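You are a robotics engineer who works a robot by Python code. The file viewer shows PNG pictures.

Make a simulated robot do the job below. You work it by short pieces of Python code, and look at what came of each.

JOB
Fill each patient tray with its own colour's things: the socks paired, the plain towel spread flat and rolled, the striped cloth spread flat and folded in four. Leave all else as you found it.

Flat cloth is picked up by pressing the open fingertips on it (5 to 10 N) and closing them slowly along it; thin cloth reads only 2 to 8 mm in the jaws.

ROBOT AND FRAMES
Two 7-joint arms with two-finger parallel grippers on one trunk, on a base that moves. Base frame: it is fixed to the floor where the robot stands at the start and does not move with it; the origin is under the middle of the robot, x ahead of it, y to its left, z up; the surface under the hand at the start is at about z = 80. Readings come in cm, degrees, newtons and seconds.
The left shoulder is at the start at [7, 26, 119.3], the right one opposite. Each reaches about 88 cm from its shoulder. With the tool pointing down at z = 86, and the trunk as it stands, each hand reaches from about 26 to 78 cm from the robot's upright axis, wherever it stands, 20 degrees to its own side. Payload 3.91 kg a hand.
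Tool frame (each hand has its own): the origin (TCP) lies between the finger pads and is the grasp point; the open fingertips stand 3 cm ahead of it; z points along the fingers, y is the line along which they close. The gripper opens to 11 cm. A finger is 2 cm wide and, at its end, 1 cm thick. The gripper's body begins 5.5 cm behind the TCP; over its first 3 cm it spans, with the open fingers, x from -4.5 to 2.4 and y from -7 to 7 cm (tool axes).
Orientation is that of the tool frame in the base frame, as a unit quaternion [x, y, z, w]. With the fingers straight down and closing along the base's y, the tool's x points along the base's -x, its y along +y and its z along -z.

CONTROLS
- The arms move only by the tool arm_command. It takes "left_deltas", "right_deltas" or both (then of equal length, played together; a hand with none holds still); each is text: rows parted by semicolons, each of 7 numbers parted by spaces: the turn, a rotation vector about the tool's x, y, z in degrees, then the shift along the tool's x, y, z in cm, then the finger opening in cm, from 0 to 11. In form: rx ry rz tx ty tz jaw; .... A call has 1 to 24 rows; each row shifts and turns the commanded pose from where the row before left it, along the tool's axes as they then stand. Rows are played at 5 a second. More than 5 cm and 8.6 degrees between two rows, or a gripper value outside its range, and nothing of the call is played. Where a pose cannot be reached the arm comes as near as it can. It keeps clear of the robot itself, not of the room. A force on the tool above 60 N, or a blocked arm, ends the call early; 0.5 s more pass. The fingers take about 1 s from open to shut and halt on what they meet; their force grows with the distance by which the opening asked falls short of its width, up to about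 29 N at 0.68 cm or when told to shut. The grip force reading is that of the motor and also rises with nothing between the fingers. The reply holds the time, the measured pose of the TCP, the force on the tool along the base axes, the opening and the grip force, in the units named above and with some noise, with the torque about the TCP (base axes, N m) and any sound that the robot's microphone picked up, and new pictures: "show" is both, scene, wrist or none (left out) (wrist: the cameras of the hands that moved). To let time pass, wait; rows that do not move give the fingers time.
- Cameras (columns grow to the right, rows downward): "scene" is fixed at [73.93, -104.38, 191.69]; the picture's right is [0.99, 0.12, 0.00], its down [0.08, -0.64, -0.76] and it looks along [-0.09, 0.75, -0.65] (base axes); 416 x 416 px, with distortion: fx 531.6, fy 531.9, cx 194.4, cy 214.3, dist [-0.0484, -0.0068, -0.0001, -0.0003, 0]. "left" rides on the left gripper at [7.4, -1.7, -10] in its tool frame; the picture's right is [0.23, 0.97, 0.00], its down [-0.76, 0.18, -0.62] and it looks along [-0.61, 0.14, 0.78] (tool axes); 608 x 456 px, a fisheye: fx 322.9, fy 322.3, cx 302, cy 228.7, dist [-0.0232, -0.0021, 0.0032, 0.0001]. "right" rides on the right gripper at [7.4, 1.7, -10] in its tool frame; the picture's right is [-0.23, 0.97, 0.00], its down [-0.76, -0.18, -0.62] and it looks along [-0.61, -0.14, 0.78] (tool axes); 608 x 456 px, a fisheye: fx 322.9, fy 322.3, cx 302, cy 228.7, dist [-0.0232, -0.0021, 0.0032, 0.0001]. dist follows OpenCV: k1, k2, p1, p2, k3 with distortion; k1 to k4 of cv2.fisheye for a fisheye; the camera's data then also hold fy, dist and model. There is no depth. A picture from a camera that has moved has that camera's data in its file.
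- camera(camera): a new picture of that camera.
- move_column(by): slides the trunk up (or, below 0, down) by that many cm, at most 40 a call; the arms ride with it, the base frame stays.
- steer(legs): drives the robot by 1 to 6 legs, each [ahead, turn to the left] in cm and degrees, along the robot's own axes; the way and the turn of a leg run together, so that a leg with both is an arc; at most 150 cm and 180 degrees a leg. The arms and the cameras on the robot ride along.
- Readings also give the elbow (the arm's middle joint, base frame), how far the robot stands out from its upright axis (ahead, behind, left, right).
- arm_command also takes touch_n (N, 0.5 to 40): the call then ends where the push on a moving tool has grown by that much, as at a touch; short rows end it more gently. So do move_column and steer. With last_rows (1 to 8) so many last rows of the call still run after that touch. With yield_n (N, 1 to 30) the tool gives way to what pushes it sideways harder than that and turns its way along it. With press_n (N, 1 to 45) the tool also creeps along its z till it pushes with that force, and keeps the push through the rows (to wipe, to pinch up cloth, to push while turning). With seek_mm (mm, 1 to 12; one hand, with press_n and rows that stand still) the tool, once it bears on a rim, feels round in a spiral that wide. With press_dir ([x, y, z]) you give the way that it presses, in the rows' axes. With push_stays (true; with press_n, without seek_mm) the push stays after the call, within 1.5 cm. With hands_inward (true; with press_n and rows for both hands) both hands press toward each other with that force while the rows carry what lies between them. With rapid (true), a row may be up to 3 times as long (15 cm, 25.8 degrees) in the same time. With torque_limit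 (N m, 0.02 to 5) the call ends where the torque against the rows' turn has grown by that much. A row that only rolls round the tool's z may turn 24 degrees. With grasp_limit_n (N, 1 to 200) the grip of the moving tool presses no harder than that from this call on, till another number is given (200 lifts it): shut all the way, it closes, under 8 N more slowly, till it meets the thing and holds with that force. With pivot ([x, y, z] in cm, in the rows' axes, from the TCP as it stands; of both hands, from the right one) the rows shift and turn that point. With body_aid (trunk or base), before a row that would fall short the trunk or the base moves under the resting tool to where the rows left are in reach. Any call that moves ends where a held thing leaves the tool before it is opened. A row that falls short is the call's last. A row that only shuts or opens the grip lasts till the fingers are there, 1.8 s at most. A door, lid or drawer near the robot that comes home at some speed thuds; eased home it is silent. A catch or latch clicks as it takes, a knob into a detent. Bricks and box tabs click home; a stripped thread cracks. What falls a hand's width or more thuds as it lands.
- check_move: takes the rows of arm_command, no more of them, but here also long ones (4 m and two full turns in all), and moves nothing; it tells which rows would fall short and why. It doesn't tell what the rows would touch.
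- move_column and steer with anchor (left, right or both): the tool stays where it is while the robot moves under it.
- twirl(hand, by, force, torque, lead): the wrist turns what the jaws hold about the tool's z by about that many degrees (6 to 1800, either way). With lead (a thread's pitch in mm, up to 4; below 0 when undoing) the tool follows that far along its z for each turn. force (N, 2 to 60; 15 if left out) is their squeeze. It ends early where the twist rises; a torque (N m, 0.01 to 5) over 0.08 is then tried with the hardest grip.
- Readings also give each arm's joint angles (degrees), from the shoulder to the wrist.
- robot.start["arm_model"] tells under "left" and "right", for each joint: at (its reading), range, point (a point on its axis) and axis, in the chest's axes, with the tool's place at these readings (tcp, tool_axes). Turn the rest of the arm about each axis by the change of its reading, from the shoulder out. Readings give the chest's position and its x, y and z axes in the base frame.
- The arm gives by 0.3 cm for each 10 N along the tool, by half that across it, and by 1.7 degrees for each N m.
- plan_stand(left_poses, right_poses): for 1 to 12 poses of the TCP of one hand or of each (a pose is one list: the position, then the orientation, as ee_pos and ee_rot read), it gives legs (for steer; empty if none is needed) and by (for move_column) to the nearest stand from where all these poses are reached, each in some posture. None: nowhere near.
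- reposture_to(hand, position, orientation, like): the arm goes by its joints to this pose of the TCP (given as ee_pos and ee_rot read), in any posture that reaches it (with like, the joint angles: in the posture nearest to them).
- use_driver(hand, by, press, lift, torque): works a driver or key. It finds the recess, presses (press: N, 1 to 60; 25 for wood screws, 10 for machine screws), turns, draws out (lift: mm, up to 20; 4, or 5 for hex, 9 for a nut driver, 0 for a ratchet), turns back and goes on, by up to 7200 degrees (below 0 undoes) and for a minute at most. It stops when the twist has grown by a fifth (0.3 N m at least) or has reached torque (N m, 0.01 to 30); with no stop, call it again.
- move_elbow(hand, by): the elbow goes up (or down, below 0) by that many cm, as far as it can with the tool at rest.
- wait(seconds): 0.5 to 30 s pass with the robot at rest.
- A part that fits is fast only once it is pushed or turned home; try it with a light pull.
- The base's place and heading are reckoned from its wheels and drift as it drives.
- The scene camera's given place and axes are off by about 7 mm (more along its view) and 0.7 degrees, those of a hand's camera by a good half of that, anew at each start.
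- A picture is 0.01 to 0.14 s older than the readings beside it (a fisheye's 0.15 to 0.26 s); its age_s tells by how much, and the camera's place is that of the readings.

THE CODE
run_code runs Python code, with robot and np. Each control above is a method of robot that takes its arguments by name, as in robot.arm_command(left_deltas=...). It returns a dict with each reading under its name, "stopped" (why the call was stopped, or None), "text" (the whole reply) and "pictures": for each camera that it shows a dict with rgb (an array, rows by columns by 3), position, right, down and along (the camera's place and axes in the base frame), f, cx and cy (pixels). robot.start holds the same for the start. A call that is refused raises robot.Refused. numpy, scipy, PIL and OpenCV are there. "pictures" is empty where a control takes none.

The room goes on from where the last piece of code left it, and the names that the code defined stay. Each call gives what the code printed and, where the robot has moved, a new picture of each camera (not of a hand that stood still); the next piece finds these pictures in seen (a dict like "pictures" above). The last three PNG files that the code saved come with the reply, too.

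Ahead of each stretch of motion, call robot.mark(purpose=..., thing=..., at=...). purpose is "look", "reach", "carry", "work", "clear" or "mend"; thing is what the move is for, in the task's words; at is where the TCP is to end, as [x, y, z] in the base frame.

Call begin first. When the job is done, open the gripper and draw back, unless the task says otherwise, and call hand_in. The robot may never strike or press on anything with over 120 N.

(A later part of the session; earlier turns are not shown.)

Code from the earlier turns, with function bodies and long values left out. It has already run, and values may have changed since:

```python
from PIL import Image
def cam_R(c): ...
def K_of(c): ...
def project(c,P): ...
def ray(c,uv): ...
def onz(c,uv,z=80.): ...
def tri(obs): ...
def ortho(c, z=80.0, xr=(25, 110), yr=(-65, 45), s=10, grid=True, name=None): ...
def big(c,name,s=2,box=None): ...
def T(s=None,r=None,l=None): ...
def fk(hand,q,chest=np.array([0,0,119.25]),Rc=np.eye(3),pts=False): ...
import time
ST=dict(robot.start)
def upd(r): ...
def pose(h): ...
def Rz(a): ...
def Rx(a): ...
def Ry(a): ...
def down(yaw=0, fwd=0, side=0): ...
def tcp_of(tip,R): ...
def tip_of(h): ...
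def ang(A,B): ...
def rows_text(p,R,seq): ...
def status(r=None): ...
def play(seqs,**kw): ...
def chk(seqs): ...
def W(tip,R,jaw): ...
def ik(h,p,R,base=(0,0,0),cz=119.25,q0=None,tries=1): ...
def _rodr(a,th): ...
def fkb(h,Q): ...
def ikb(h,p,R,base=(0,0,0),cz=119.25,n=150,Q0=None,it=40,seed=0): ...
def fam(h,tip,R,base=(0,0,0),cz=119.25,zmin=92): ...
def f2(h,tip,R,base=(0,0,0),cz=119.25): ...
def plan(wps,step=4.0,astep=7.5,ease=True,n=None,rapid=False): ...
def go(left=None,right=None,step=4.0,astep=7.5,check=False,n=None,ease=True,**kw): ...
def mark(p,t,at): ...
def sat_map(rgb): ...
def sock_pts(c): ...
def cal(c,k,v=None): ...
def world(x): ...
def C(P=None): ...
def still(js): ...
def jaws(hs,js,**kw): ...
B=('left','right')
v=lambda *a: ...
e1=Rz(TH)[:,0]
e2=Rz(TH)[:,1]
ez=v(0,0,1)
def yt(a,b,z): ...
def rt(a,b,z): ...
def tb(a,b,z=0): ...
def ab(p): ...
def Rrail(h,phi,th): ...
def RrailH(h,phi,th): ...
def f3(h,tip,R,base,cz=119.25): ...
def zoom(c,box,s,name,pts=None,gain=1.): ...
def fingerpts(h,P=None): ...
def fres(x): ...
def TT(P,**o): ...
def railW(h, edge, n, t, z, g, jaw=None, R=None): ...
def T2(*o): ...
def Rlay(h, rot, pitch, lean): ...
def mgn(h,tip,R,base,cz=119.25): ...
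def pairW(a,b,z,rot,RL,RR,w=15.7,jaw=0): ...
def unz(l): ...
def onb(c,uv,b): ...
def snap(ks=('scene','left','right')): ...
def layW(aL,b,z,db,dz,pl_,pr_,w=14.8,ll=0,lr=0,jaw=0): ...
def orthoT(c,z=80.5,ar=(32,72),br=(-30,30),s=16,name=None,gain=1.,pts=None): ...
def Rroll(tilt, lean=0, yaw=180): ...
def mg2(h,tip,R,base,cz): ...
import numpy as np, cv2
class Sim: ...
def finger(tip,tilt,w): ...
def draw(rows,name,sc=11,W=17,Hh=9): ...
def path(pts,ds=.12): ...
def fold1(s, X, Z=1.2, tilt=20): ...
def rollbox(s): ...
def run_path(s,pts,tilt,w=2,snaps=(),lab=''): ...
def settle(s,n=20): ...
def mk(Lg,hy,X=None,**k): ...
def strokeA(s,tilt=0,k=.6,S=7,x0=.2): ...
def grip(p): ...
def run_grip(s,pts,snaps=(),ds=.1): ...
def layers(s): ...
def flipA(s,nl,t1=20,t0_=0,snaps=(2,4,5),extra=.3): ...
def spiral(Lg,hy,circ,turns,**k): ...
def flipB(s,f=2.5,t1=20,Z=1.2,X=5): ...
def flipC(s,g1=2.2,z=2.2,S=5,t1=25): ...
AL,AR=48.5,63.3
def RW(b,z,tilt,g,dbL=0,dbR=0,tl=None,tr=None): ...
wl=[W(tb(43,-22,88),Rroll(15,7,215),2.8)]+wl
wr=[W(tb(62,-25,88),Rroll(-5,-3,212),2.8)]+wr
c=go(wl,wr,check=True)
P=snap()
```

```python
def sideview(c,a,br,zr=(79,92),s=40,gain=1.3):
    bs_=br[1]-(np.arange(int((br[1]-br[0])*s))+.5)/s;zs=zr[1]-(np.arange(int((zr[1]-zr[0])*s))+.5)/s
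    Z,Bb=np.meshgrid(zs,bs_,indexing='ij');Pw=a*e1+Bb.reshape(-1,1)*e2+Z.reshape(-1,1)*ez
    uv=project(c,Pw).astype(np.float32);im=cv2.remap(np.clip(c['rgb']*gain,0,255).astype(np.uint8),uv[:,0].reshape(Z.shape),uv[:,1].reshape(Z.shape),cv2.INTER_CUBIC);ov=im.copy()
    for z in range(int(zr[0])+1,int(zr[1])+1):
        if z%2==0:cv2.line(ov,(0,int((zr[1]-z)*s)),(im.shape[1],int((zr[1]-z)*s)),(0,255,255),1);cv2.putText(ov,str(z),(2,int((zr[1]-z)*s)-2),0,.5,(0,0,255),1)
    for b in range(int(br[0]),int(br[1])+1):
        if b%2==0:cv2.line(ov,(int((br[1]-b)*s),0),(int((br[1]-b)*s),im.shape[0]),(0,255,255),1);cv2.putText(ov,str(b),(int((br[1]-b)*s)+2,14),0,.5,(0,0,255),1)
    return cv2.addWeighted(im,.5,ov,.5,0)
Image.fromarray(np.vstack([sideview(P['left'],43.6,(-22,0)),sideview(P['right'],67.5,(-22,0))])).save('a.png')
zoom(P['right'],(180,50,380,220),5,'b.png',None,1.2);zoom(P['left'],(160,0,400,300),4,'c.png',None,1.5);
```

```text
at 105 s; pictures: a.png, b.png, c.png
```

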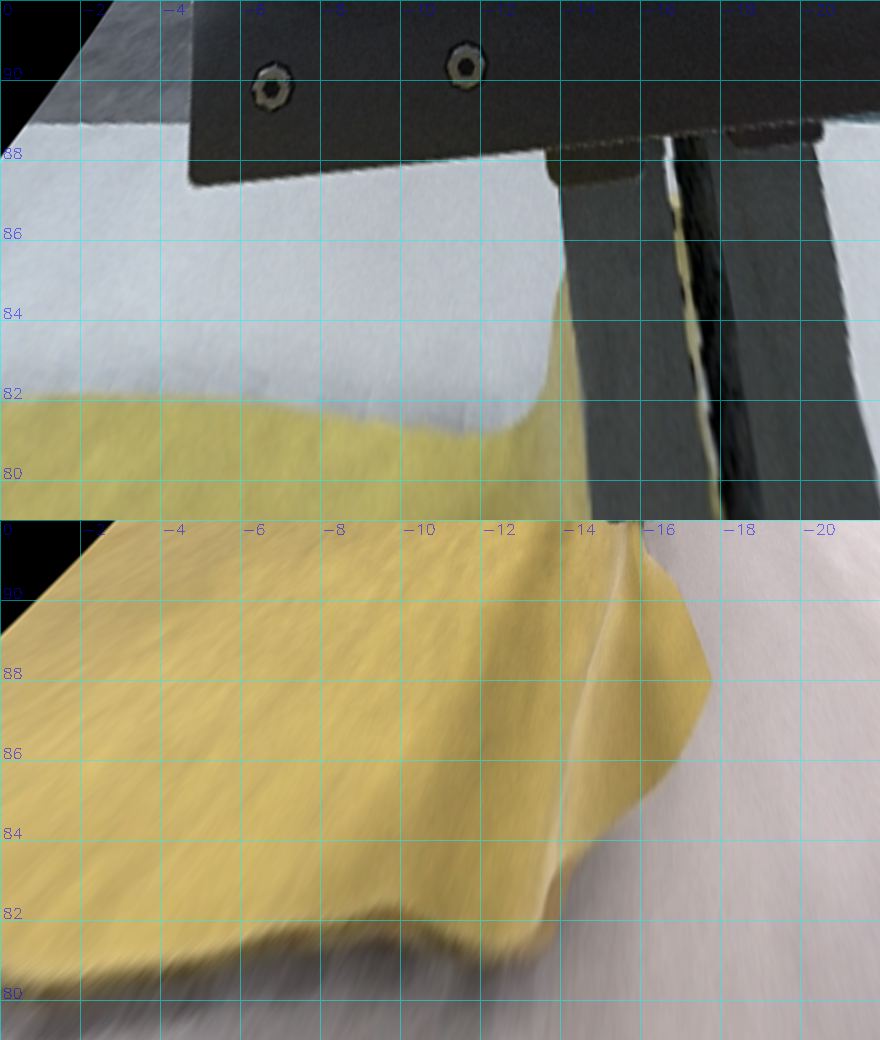

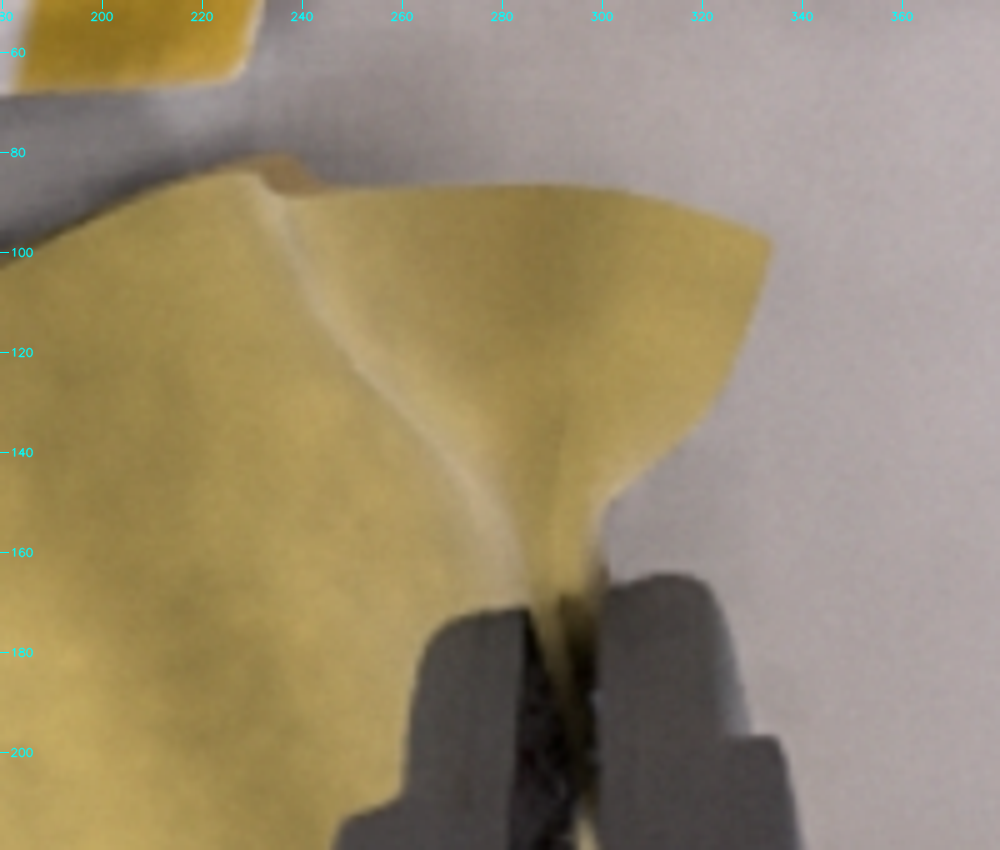

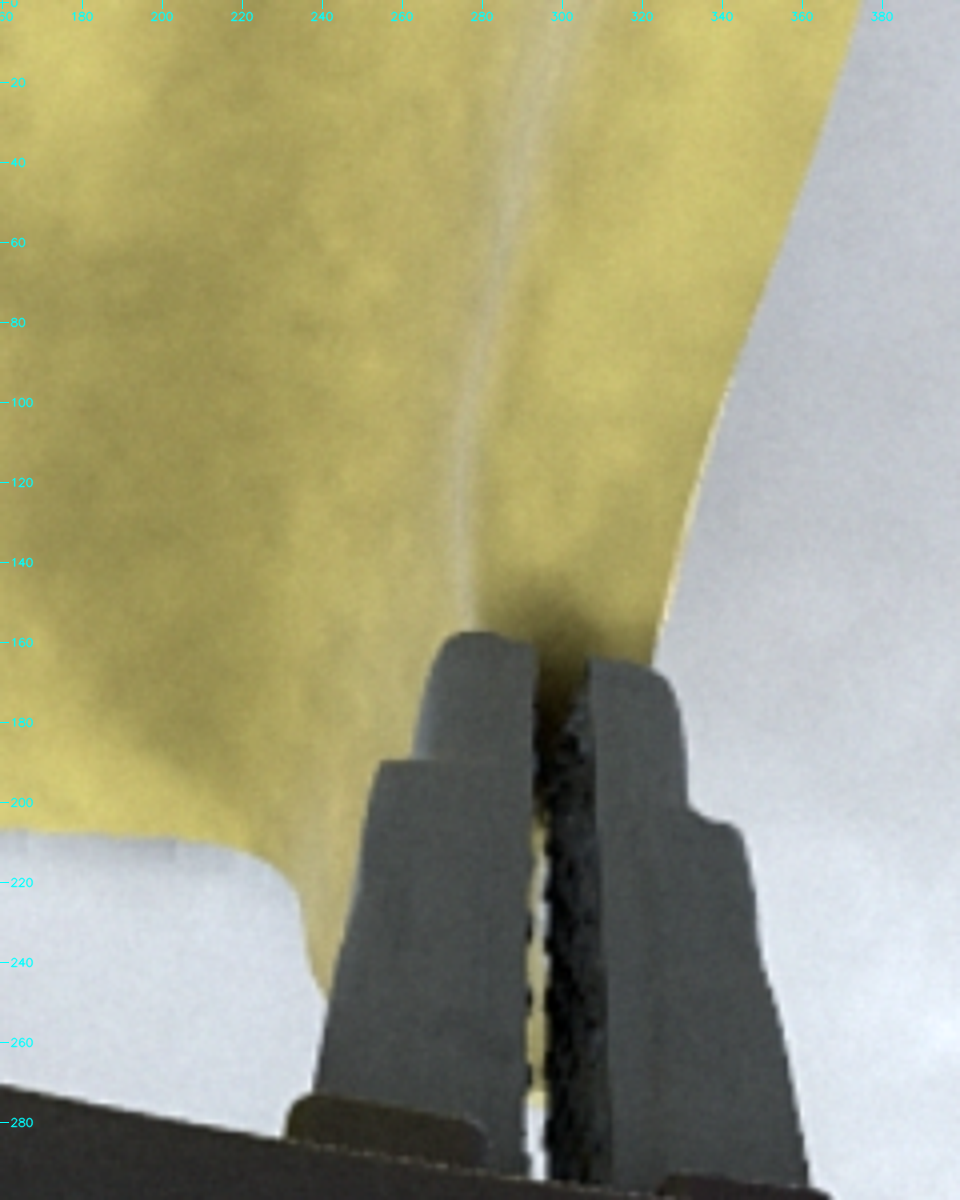

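```python
s1=[RW(-12,86,0,0,-.4,tl=16,tr=6),RW(-10,82.6,0,0,-.4,tl=24,tr=8)]
s2=[RW(-8.3,82.5,0,2.4,-.4,tl=20,tr=5),RW(-5,82.4,0,3.5,-.4,tl=10,tr=-3),RW(-5.5,86,0,5,-.4,tl=5,tr=-5),RW(-10.5,87,0,6.5,-.4,tl=3,tr=-3)]
c=go(*unz(s1+s2),step=2,check=True)
if 'every row' in c['text']:
    mark('work','yellow towel',s1[-1][0][0]);go(*unz(s1),step=1.8);go(*unz(s2),step=1.6);status()
    P=snap();zoom(P['scene'],(110,230,250,320),8,'a.png',None,1.2);
```

```text
13 rows; every row is in reach
left tip [49.12 -7.79 87.01] gap 6.57 F [-0.3, -0.2, 0.3] gripF 0.1 q [102.5, -9.3, -110.3, 115.6, -69.5, -7.3, 45.7]
right tip [63.87 -6.44 86.97] gap 6.34 F [0.6, 0.0, 0.6] gripF 0.0 q [98.3, -5.7, -113.7, 71.3, -68.5, 21.6, -23.7]
t 109.6 stopped None base [10.76, 0.3, -8.6] chest z 119.25
at 110 s; pictures: scene, right, left, a.png
```

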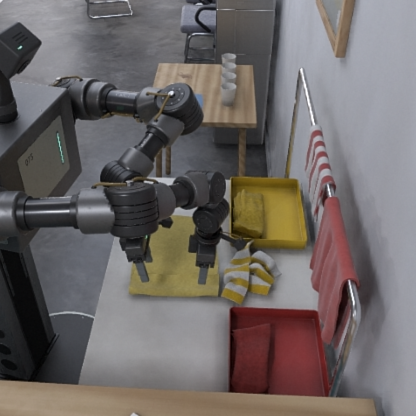

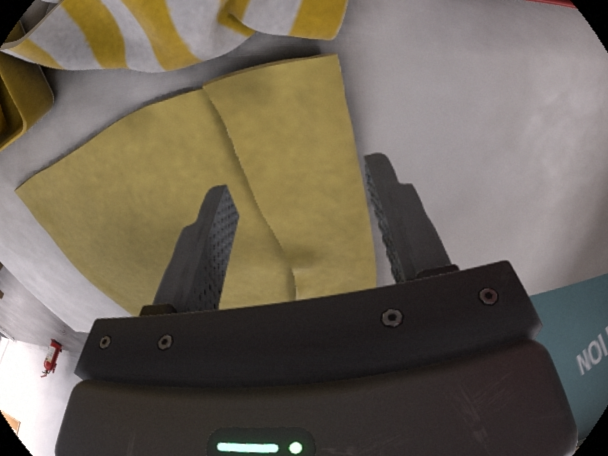

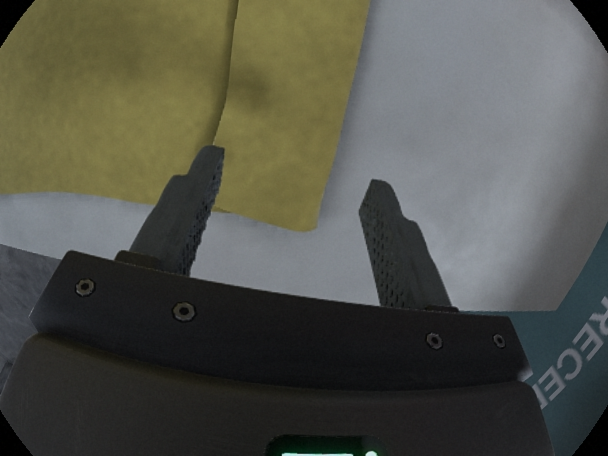

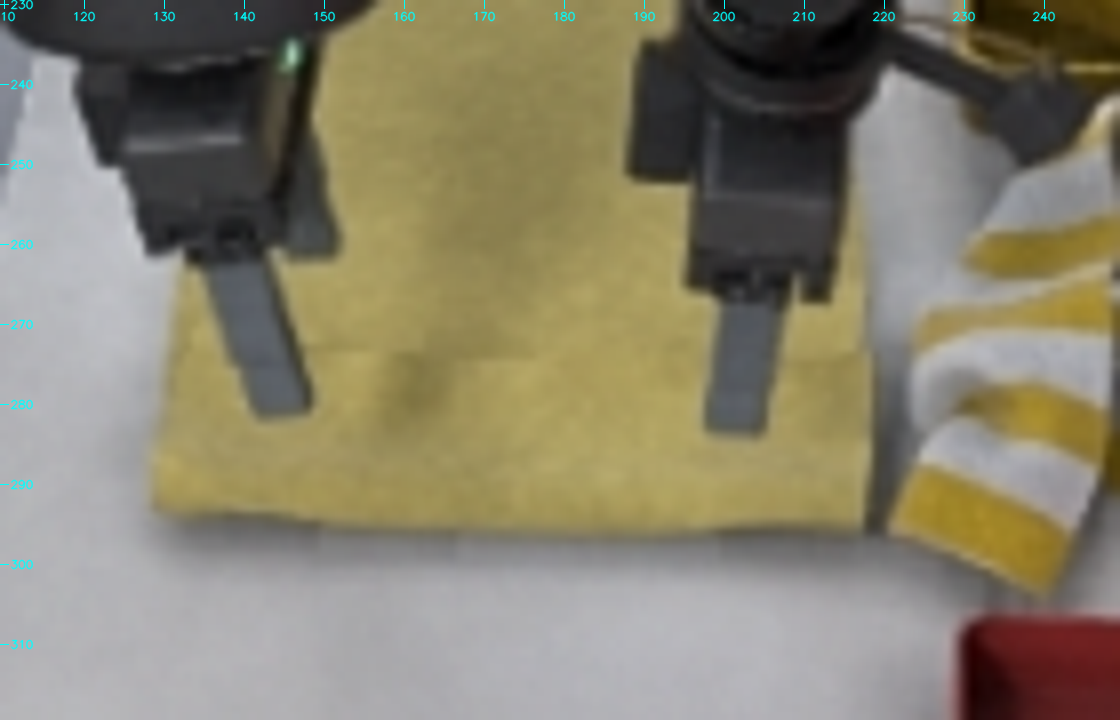

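```python
def two(P,z,br,name='a.png',ar=(38,72),s=20):
    Image.fromarray(np.hstack([orthoT(P['left'],z,ar,br,s,gain=1.4),orthoT(P['right'],z,ar,br,s,gain=1.1),orthoT(P['scene'],z,ar,br,s,gain=1.1)])).save(name)
two(P,81.1,(-22,4))
print(T2((P['right'],(337,54)),(P['scene'],(217,295))),T2((P['left'],(316,230)),(P['scene'],(129,293))),T2((P['right'],(203,87)),(P['scene'],(218,273.5))))
zoom(P['right'],(180,40,400,300),4,'b.png',None,1.3);zoom(P['left'],(180,120,400,260),5,'c.png',None,1.7);
```

```text
(array([ 67.58, -13.52,  81.09]), [0.04, 0.04]) (array([ 43.46, -14.1 ,  81.25]), [0.25, 0.25]) (array([67.69, -5.81, 81.41]), [0.06, 0.06])
at 110 s; pictures: a.png, b.png, c.png
```

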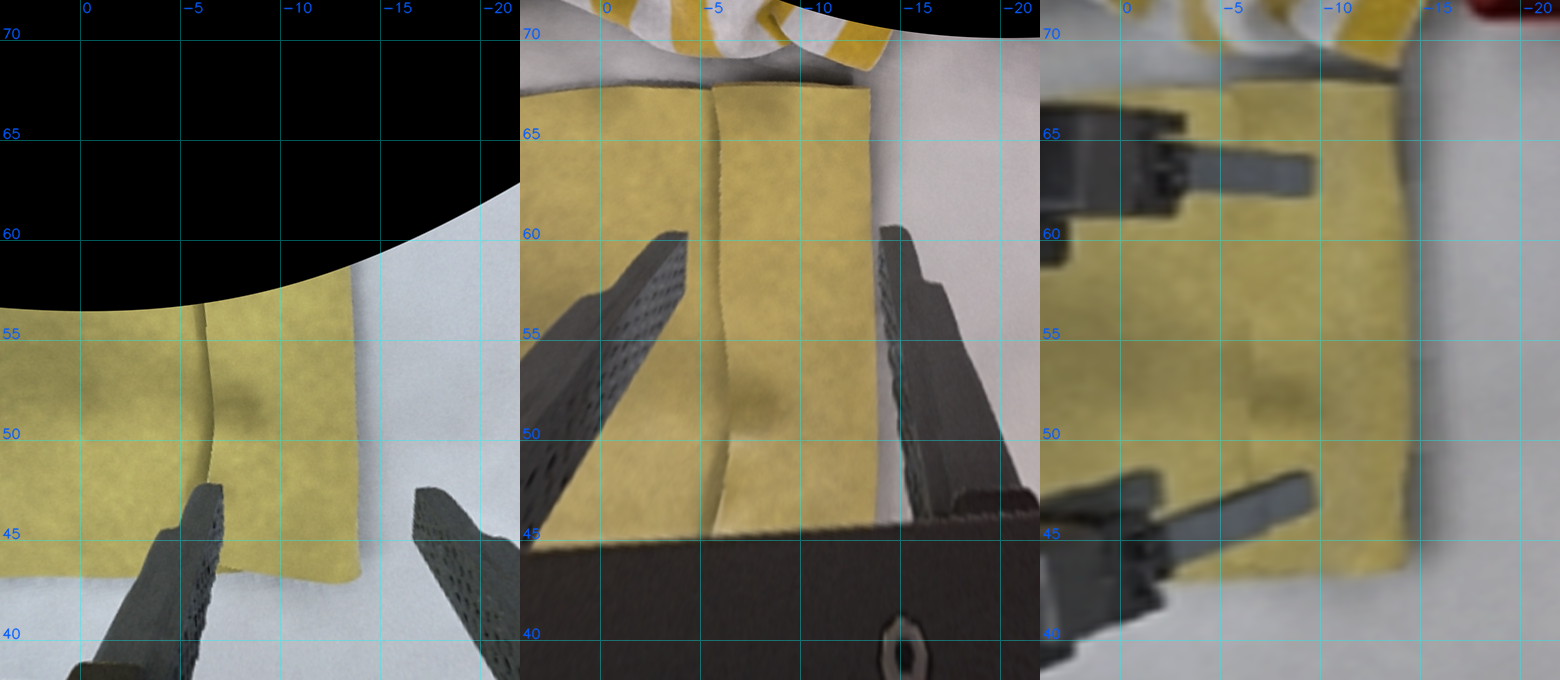

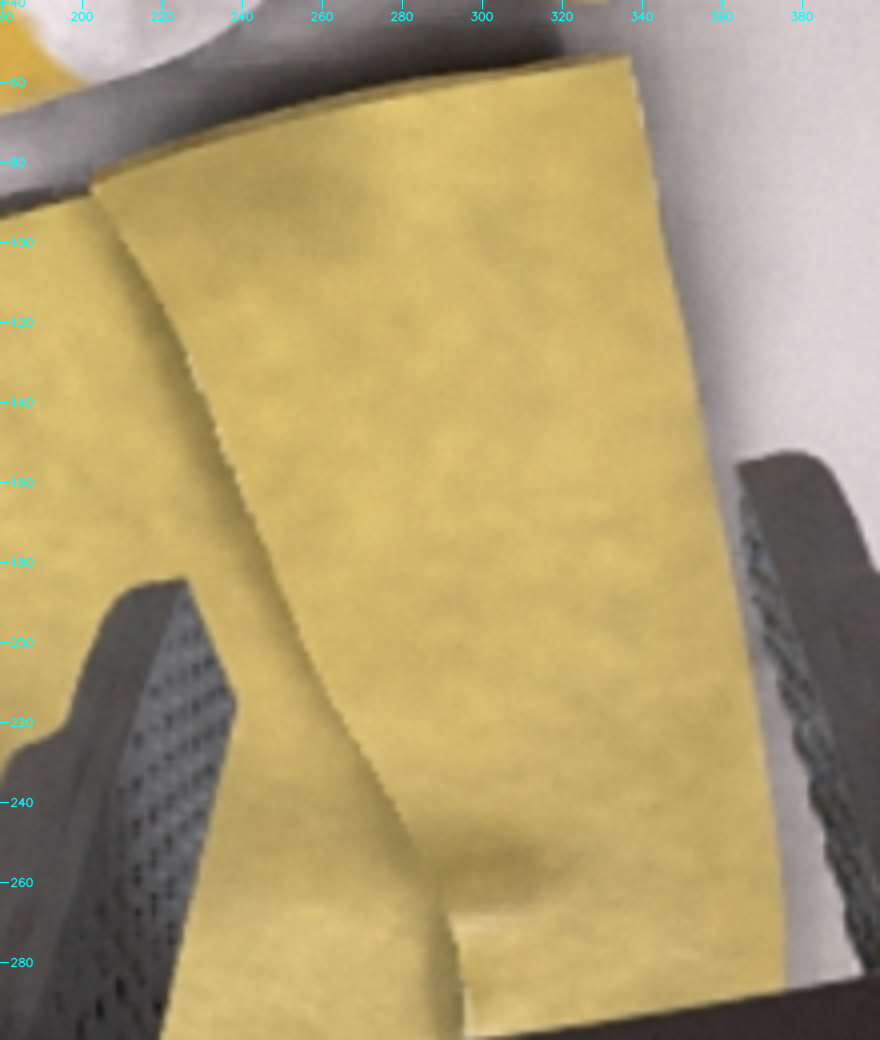

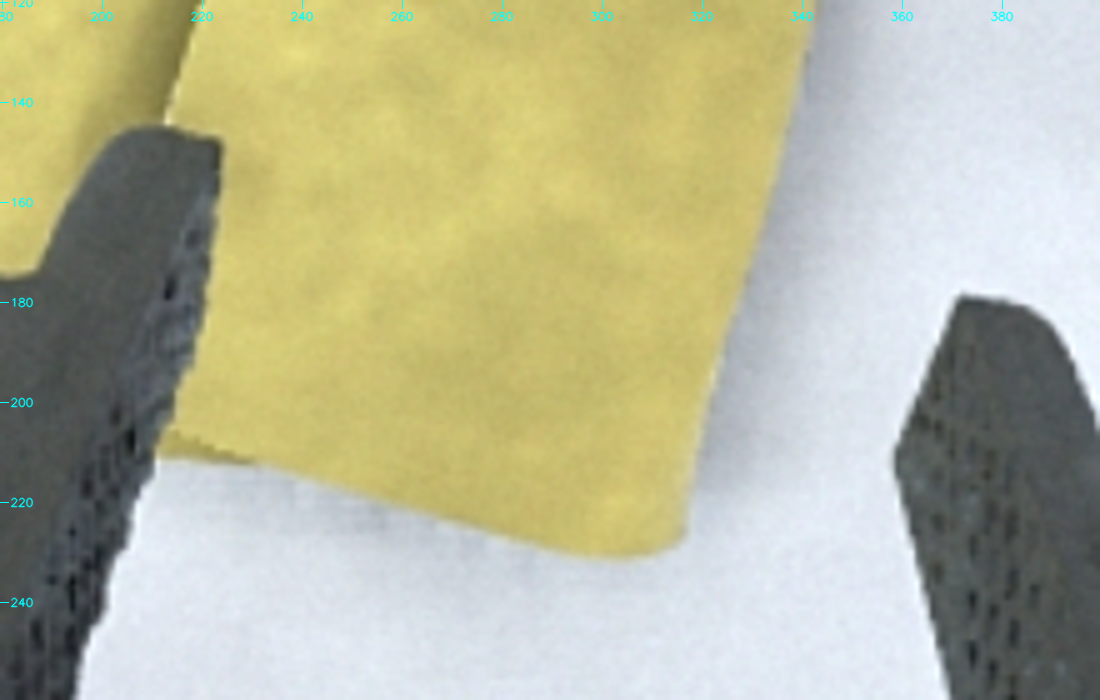

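```python
def fromrear(x_,z_,tl,g):return (x_+g/2*np.cos(np.radians(tl)),z_-g/2*np.sin(np.radians(tl)),tl,g)
def tuck(s,g1=1.6,z=1.5,S=4.5,t1=8,zf=.52,back=0):
    xr,xf,H=rollbox(s);x0=xr-.3;g0=xf+.4-x0
    run_grip(s,[fromrear(x0,H+.5,0,g0),fromrear(x0,zf,0,g0),fromrear(x0+back,zf,0,g1),fromrear(x0+back+.8,z-.3,t1,g1),fromrear(x0+back+g1+.6,z+.2,t1*.6,g1+2),fromrear(x0+back+S,z,0,g1+3),fromrear(x0+back+S+1,7,0,g1+3)],(1,2,3,4,5))
    settle(s,25);s.snap('%.2f'%s.turns())
t0=time.time();rows=[];BASE={}
for Lg,hy,h in((1.0,0,1),(1.25,0,1),(1.25,.3,1),(1.6,.4,1),(1.25,.2,1.5)):
    s=Sim(Lg,hy,h=h,t=.4,mu_c=.8,mu_t=.5);fold1(s,14.3);settle(s,30);s.snap(f'Lg{Lg} hy{hy} H%.1f'%rollbox(s)[2]);BASE[Lg,hy,h]=s.copy()
    tuck(s);rows.append(s.frames)
draw(rows,'a.png',sc=13,W=16,Hh=7);print(time.time()-t0)
```

```text
4.588398218154907
at 110 s; pictures: a.png
```

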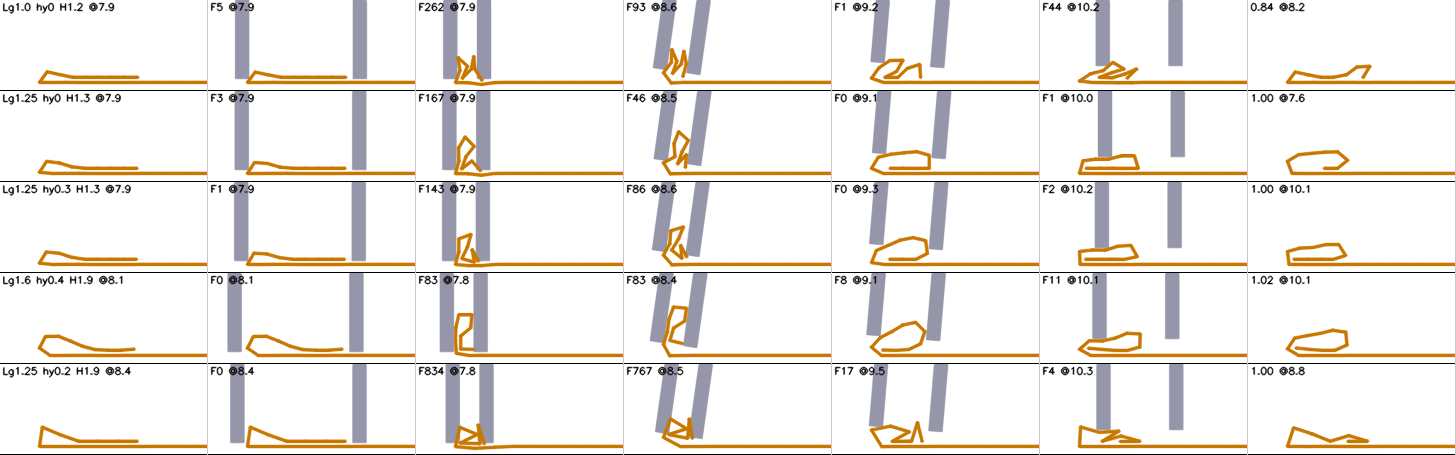

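```python
ENS=[(1.0,0,.8,.8),(1.25,0,1,.8),(1.1,.3,.8,.6),(1.25,.3,1,1.),(1.6,.4,1,.8),(1.25,.1,1.4,.8)]
BASE=[]
for Lg,hy,h,mc in ENS:
    s=Sim(Lg,hy,h=h,t=.4,mu_c=mc,mu_t=.5);fold1(s,14.3);settle(s,30);BASE.append(s)
def tuck2(s,g1=3.,z=1.7,S=5.,zf=.52,back=0,snaps=(2,3,4,5,6)):
    xr,xf,H=rollbox(s);x0=xr-.3;g0=xf+.4-x0;x1=x0+back
    run_grip(s,[fromrear(x0,H+.5,0,g0),fromrear(x0,zf,0,g0),fromrear(x0+back*.5,zf,0,(g0+g1)/2),fromrear(x1,zf,0,g1),fromrear(x1+1.2,z-.3,0,g1),fromrear(x1+2.6,z+.2,0,g1+1),fromrear(x1+S,z,0,g1+2),fromrear(x1+S+1,7,0,g1+2)],snaps)
    settle(s,25);s.snap('%.2f'%s.turns())
t0=time.time()
for nm,kw in(('a.png',dict(g1=3)),('b.png',dict(g1=2.2,back=1.))):
    rows=[]
    for s0 in BASE:
        s=s0.copy();s.snap('H%.1f'%rollbox(s)[2]);tuck2(s,**kw);rows.append(s.frames)
    draw(rows,nm,sc=13,W=16,Hh=6)
print(time.time()-t0)
```

```text
7.265394926071167
at 110 s; pictures: a.png, b.png
```

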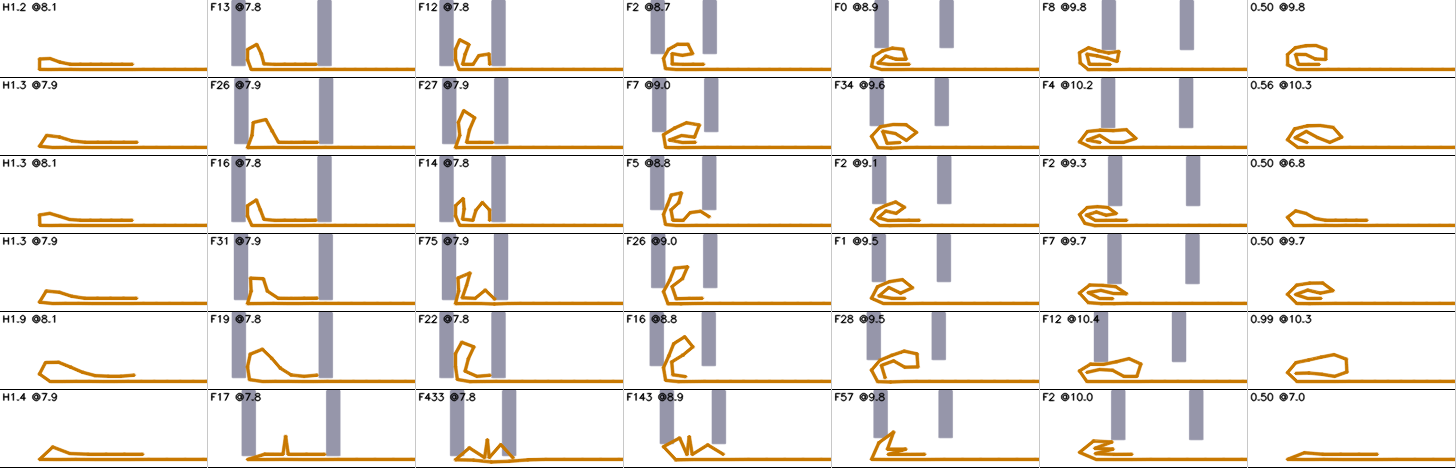

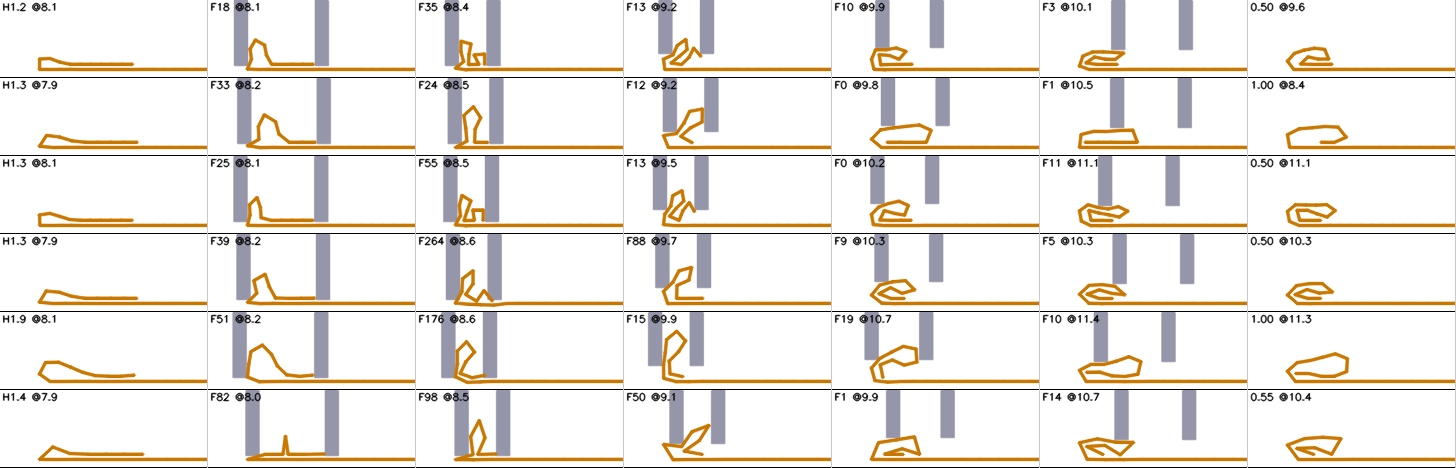

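```python
def tuck3(s,span=4.4,d=2.,z=1.5,S=4.,t1=10,lift=1.5,snaps=(2,3,4,5,6,7)):
    xr,xf,H=rollbox(s);xe=xf+.3;x0=xe-span;g1=.8;zp=.76;xb=xr+d-g1
    run_grip(s,[fromrear(x0,H+.5,1.5,span),fromrear(x0,zp,2.5,span),fromrear(x0,zp,2.5,g1),fromrear(xb-.5,zp+lift,0,g1),fromrear(xb,zp+.1,t1,g1),fromrear(xb+1.2,z,t1,g1+1.5),fromrear(xb+2.5,z,t1*.5,g1+3),fromrear(xb+S,z,0,g1+3),fromrear(xb+S+1,7,0,g1+3)],snaps)
    settle(s,25);s.snap('%.2f'%s.turns())
t0=time.time()
for nm,kw in(('a.png',dict()),('b.png',dict(span=5.4,d=3,S=4.5,lift=1))):
    rows=[]
    for s0 in BASE:
        s=s0.copy();s.snap('H%.1f'%rollbox(s)[2]);tuck3(s,**kw);rows.append(s.frames)
    draw(rows,nm,sc=13,W=14,Hh=6)
print(time.time()-t0)
```

```text
4.381170034408569
at 110 s; pictures: a.png, b.png
```

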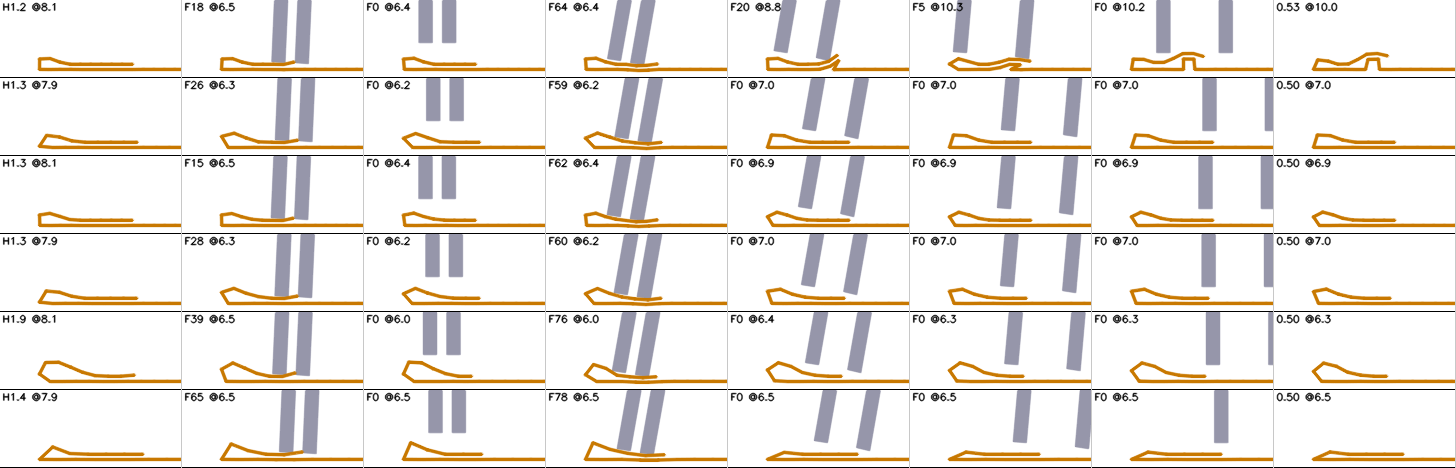

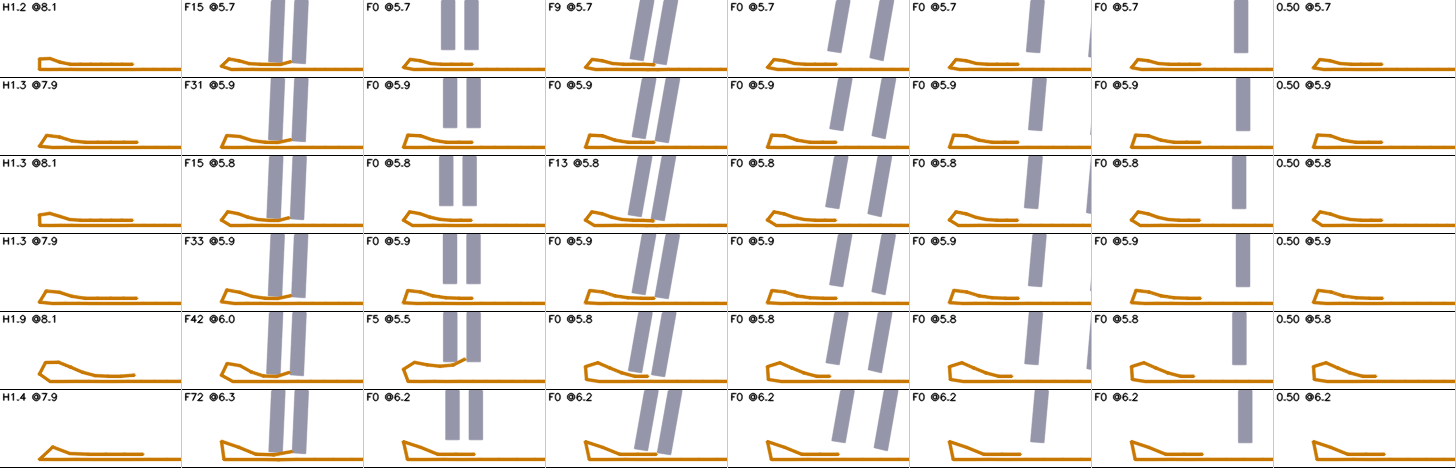

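```python
def RR_(br,z,tilt,g,dbL=0,dbR=0,tl=None,tr=None,jaw=None):
    # pose by the rear finger's inner tip edge (br,z); g = assumed gap
    o=[]
    for A,ln,db,t in((AL,10,dbL,tilt if tl is None else tl),(AR,-5,dbR,tilt if tr is None else tr)):
        o.append(W(tb(A,br+db+g/2*np.cos(np.radians(t)),z-g/2*np.sin(np.radians(t))),Rroll(t,ln),g if jaw is None else jaw))
    return tuple(o)
mark('reach','yellow towel',tb(AL,-7.4,83.7))
go(*unz([RR_(-8.6,83,2,2.9,-.3),RR_(-8.6,81.0,2,2.9,-.3)]),step=2.2)
mark('work','yellow towel',tb(AL,-8.6,83.7))
jaws(B,[2.9]*5,press_n=4);status()
zl,zr=tip_of('left')[2],tip_of('right')[2]
w=RR_(-8.6,80.7,2,.5,-.3,jaw=0)
w[0][0][2]=pose('left')[0][2];w[1][0][2]=pose('right')[0][2]
go([w[0]],[w[1]],n=5,ease=False,press_n=4);status()
P=snap();zoom(P['right'],(180,40,400,300),4,'b.png',None,1.3);zoom(P['left'],(180,40,400,300),4,'c.png',None,1.7);
```

```text
left tip [48.89 -4.28 80.79] gap 2.92 F [-0.4, -0.1, 2.1] gripF 0.0 q [94.8, -7.5, -117.1, 116.6, -68.6, -16.6, 44.5]
right tip [63.63 -3.05 80.73] gap 2.91 F [0.5, -0.4, 1.8] gripF 0.0 q [91.9, -16.2, -120.0, 59.3, -68.0, 20.3, -24.4]
t 112.4 stopped None base [10.76, 0.3, -8.6] chest z 119.26
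left tip [49.02 -5.42 80.77] gap 0.49 F [-0.4, 1.0, 3.7] gripF 9.3 q [94.6, -8.6, -116.5, 113.9, -68.5, -14.9, 43.2]
right tip [63.67 -4.09 80.8 ] gap 0.39 F [0.8, 1.5, 6.0] gripF 7.2 q [92.1, -14.8, -119.9, 60.6, -68.0, 20.0, -24.9]
t 113.8 stopped None base [10.76, 0.3, -8.6] chest z 119.26
at 114 s; pictures: scene, right, left, b.png, c.png
```

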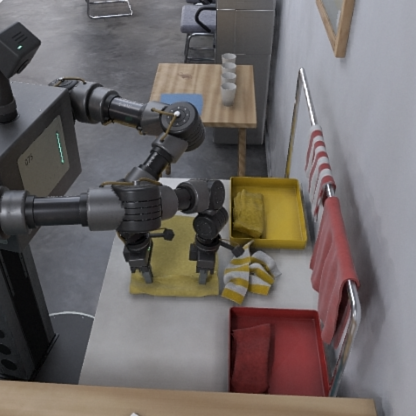

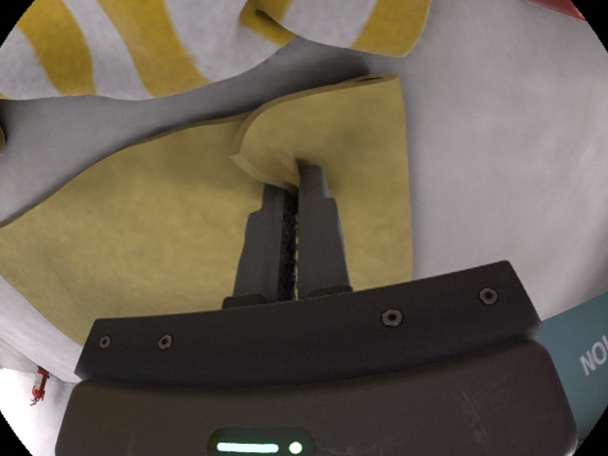

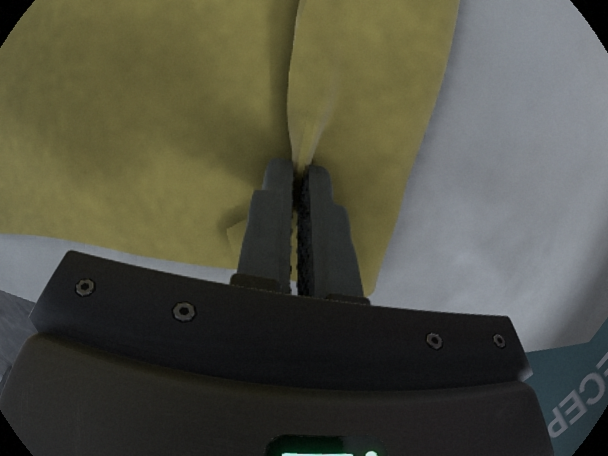

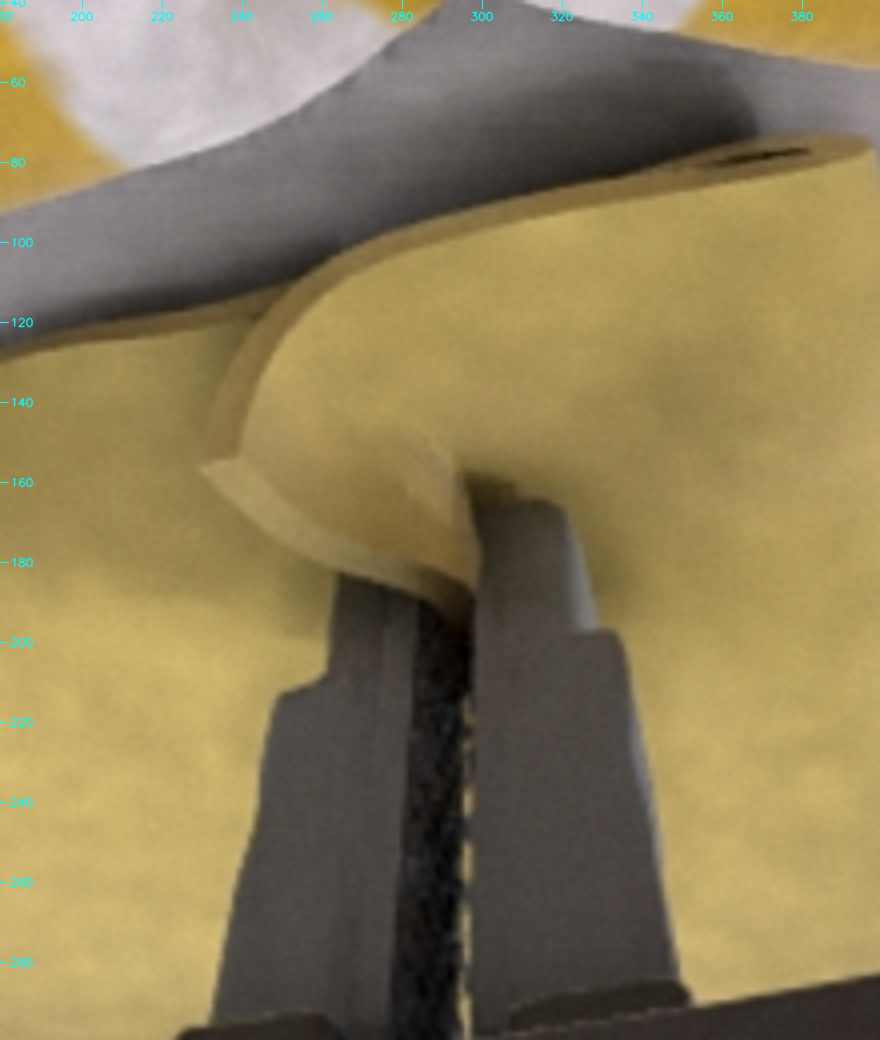

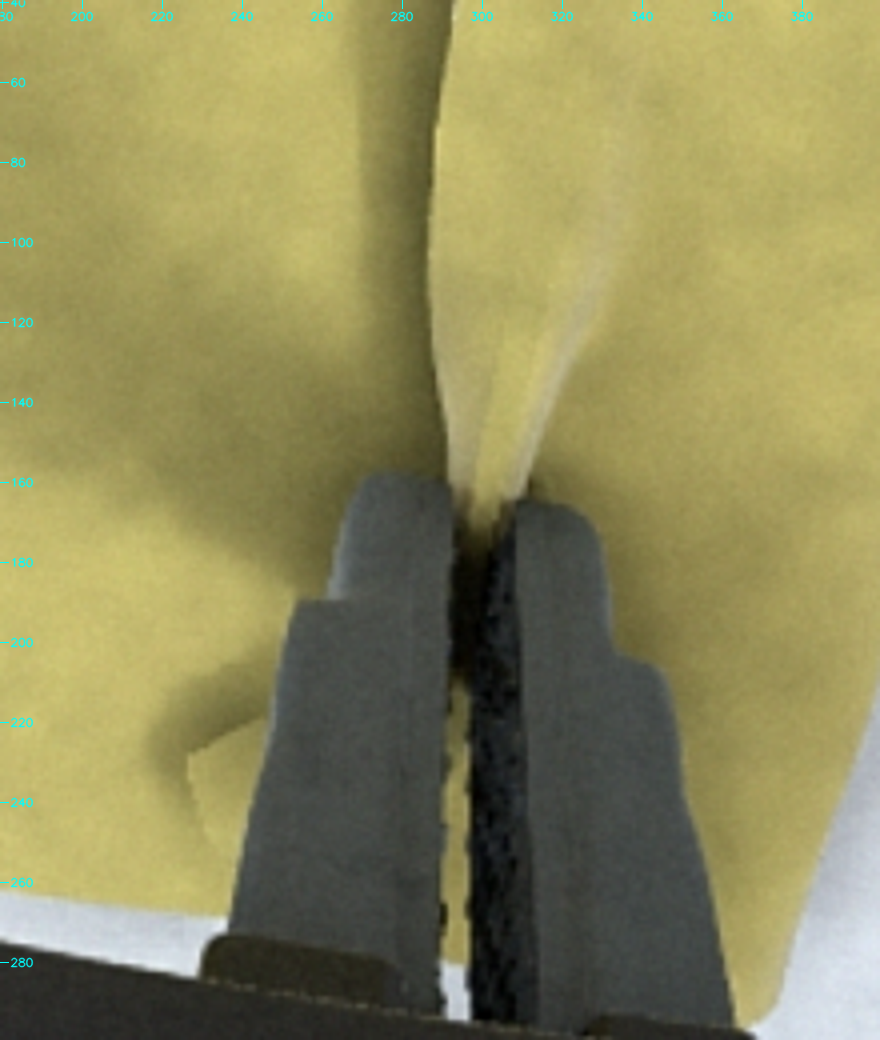

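```python
s1=[RR_(-10.8,83.6,3,.5,-.3,jaw=0),RR_(-14.2,84.2,2,.5,-.4,jaw=0),RR_(-17.0,82.1,2,.5,-.45,jaw=0),RR_(-16.0,81.5,0,.5,-.45,tl=18,tr=14,jaw=0)]
s2=[RR_(-15.4,81.7,0,2.4,-.45,tl=14,tr=12),RR_(-14.2,81.6,0,3.4,-.45,tl=8,tr=6),RR_(-14.3,83.5,0,4.2,-.45,tl=4,tr=3),RR_(-17.6,85.5,2,5,-.45)]
c=go(*unz(s1+s2),step=1.6,check=True)
if 'every row' in c['text']:
    mark('work','yellow towel',s1[-1][0][0]);go(*unz(s1),step=1.6);go(*unz(s2),step=1.3);status()
    P=snap();two(P,81.1,(-24,0))
```

```text
16 rows; every row is in reach
left tip [ 49.39 -12.26  85.45] gap 4.91 F [-0.1, -0.3, 0.2] gripF 0.1 q [100.1, -15.5, -110.4, 104.3, -70.3, -5.0, 41.3]
right tip [ 64.12 -10.98  85.45] gap 5.02 F [0.1, -0.1, 0.4] gripF 0.2 q [97.7, -3.3, -115.5, 73.0, -71.1, 18.1, -25.6]
t 118.4 stopped None base [10.76, 0.3, -8.6] chest z 119.1
at 118 s; pictures: scene, right, left, a.png
```

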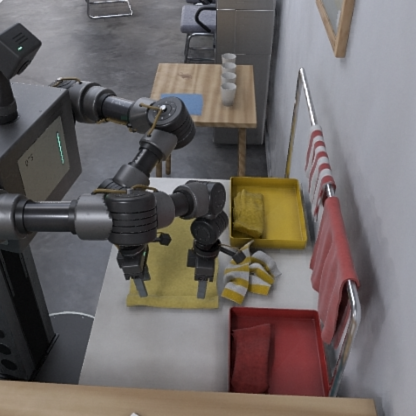

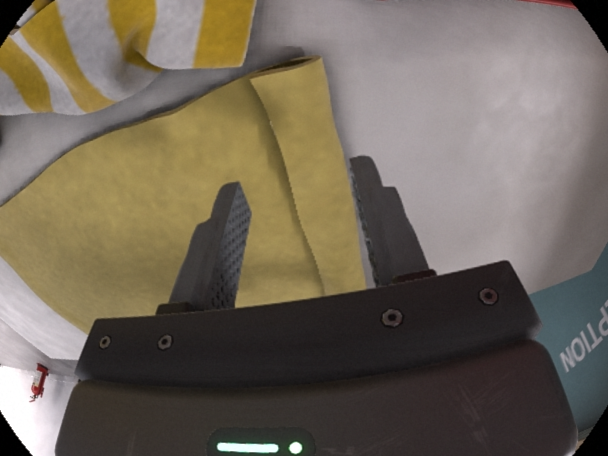

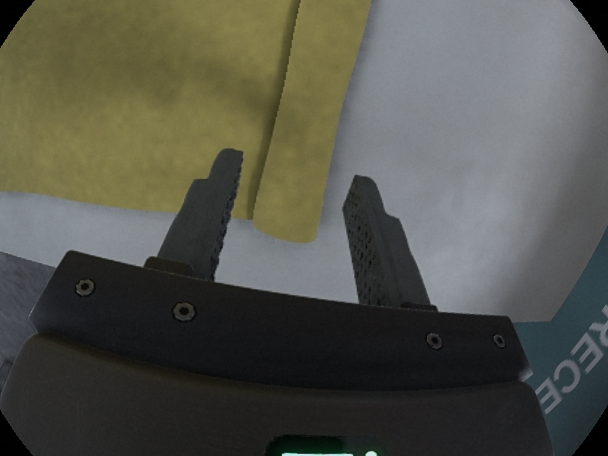

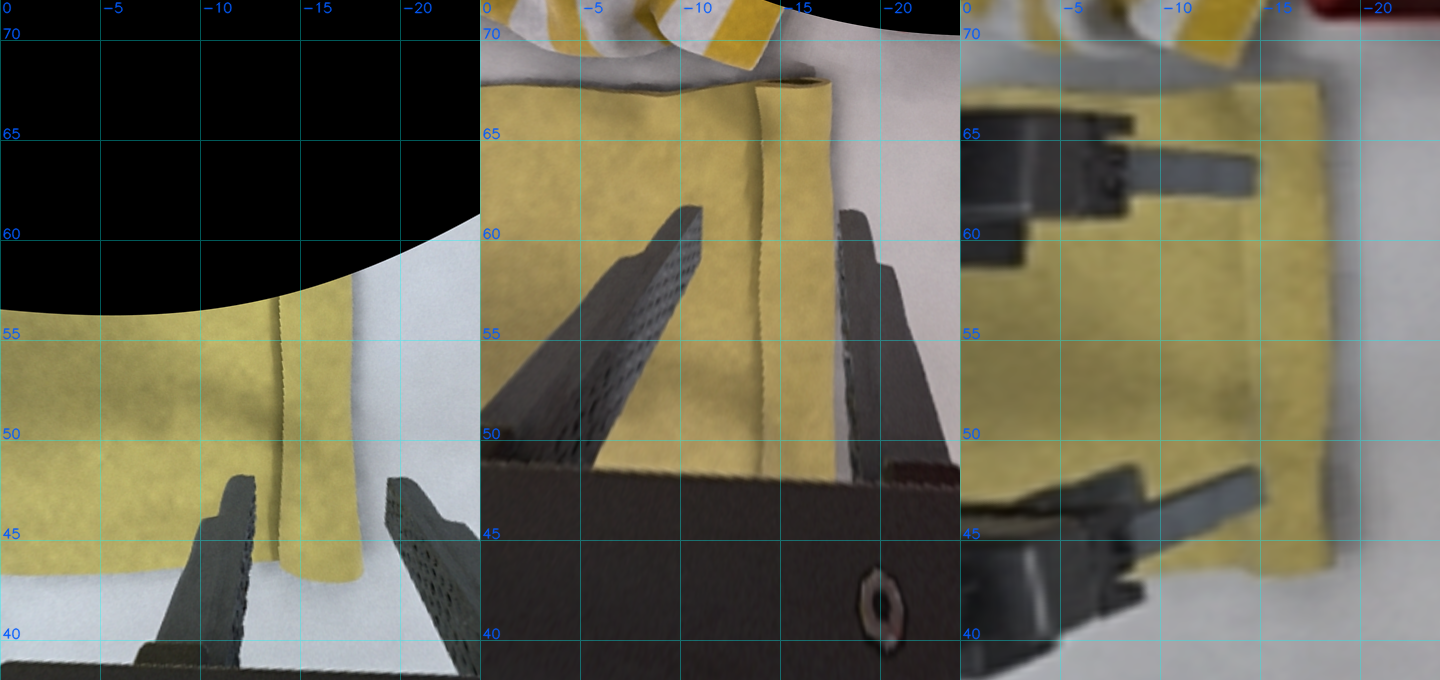

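```python
ENS=[(1.0,0.,.8,.8),(1.0,.3,1.,.8),(1.2,.5,.8,.6),(1.2,.3,1,1.),(1.5,.8,1,.8),(1.1,.2,1.3,.8)]
BASE=[]
for Lg,hy,h,mc in ENS:
    s=Sim(Lg,hy,h=h,t=.4,mu_c=mc,mu_t=.5)
    for bx,bz,tl in path([(1,.25,-89),(1,1.5,-30),(2,2.5,10),(4.5,1.8,50),(5.8,.9,85)]):
        up=np.array([np.sin(np.radians(tl)),np.cos(np.radians(tl))]);p=np.array([bx,bz]);s.step([],[(1,p),(0,p+up*s.h)])
    settle(s,30);BASE.append(s)
def fromfront(x_,z_,tl,g):return (x_-g/2*np.cos(np.radians(tl)),z_+g/2*np.sin(np.radians(tl)),tl,g)
def flipD(s,nl,t0_=0,t1=12,lift=1.2,fw=2.2,snaps=(2,4),k=.45,sw=1.2):
    xr,xf,H=rollbox(s);Wd=xf-xr;g0=Wd+1.;g1=nl*s.t+k;xp=xf+.3;zt=(nl+1)*s.t+.5
    run_grip(s,[fromfront(xp,H+.5,t0_,g0),fromfront(xp,.48,t0_,g0),fromfront(xp,.48,t1*.5,g1),fromfront(xp+.5,.5+lift,t1,g1),fromfront(xp+fw,.5+lift*.8,t1,g1),
       fromrear(xp+fw-g1+.8,zt,t1*.6,g1+3),fromrear(xp+fw-g1+.8+sw,zt,0,g1+4),fromrear(xp+fw-g1+1+sw,7,0,g1+4)],snaps,ds=.12)
    settle(s,15);s.snap('%.2f'%s.turns())
t0=time.time();rows=[]
for s0 in BASE:
    s=s0.copy();s.snap('W%.1f'%(rollbox(s)[1]-rollbox(s)[0]))
    for nl in(2,3,4):flipD(s,nl)
    rows.append(s.frames)
draw(rows,'a.png',sc=13,W=12,Hh=7);print(time.time()-t0)
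```

```text
8.553616762161255
at 118 s; pictures: a.png
```

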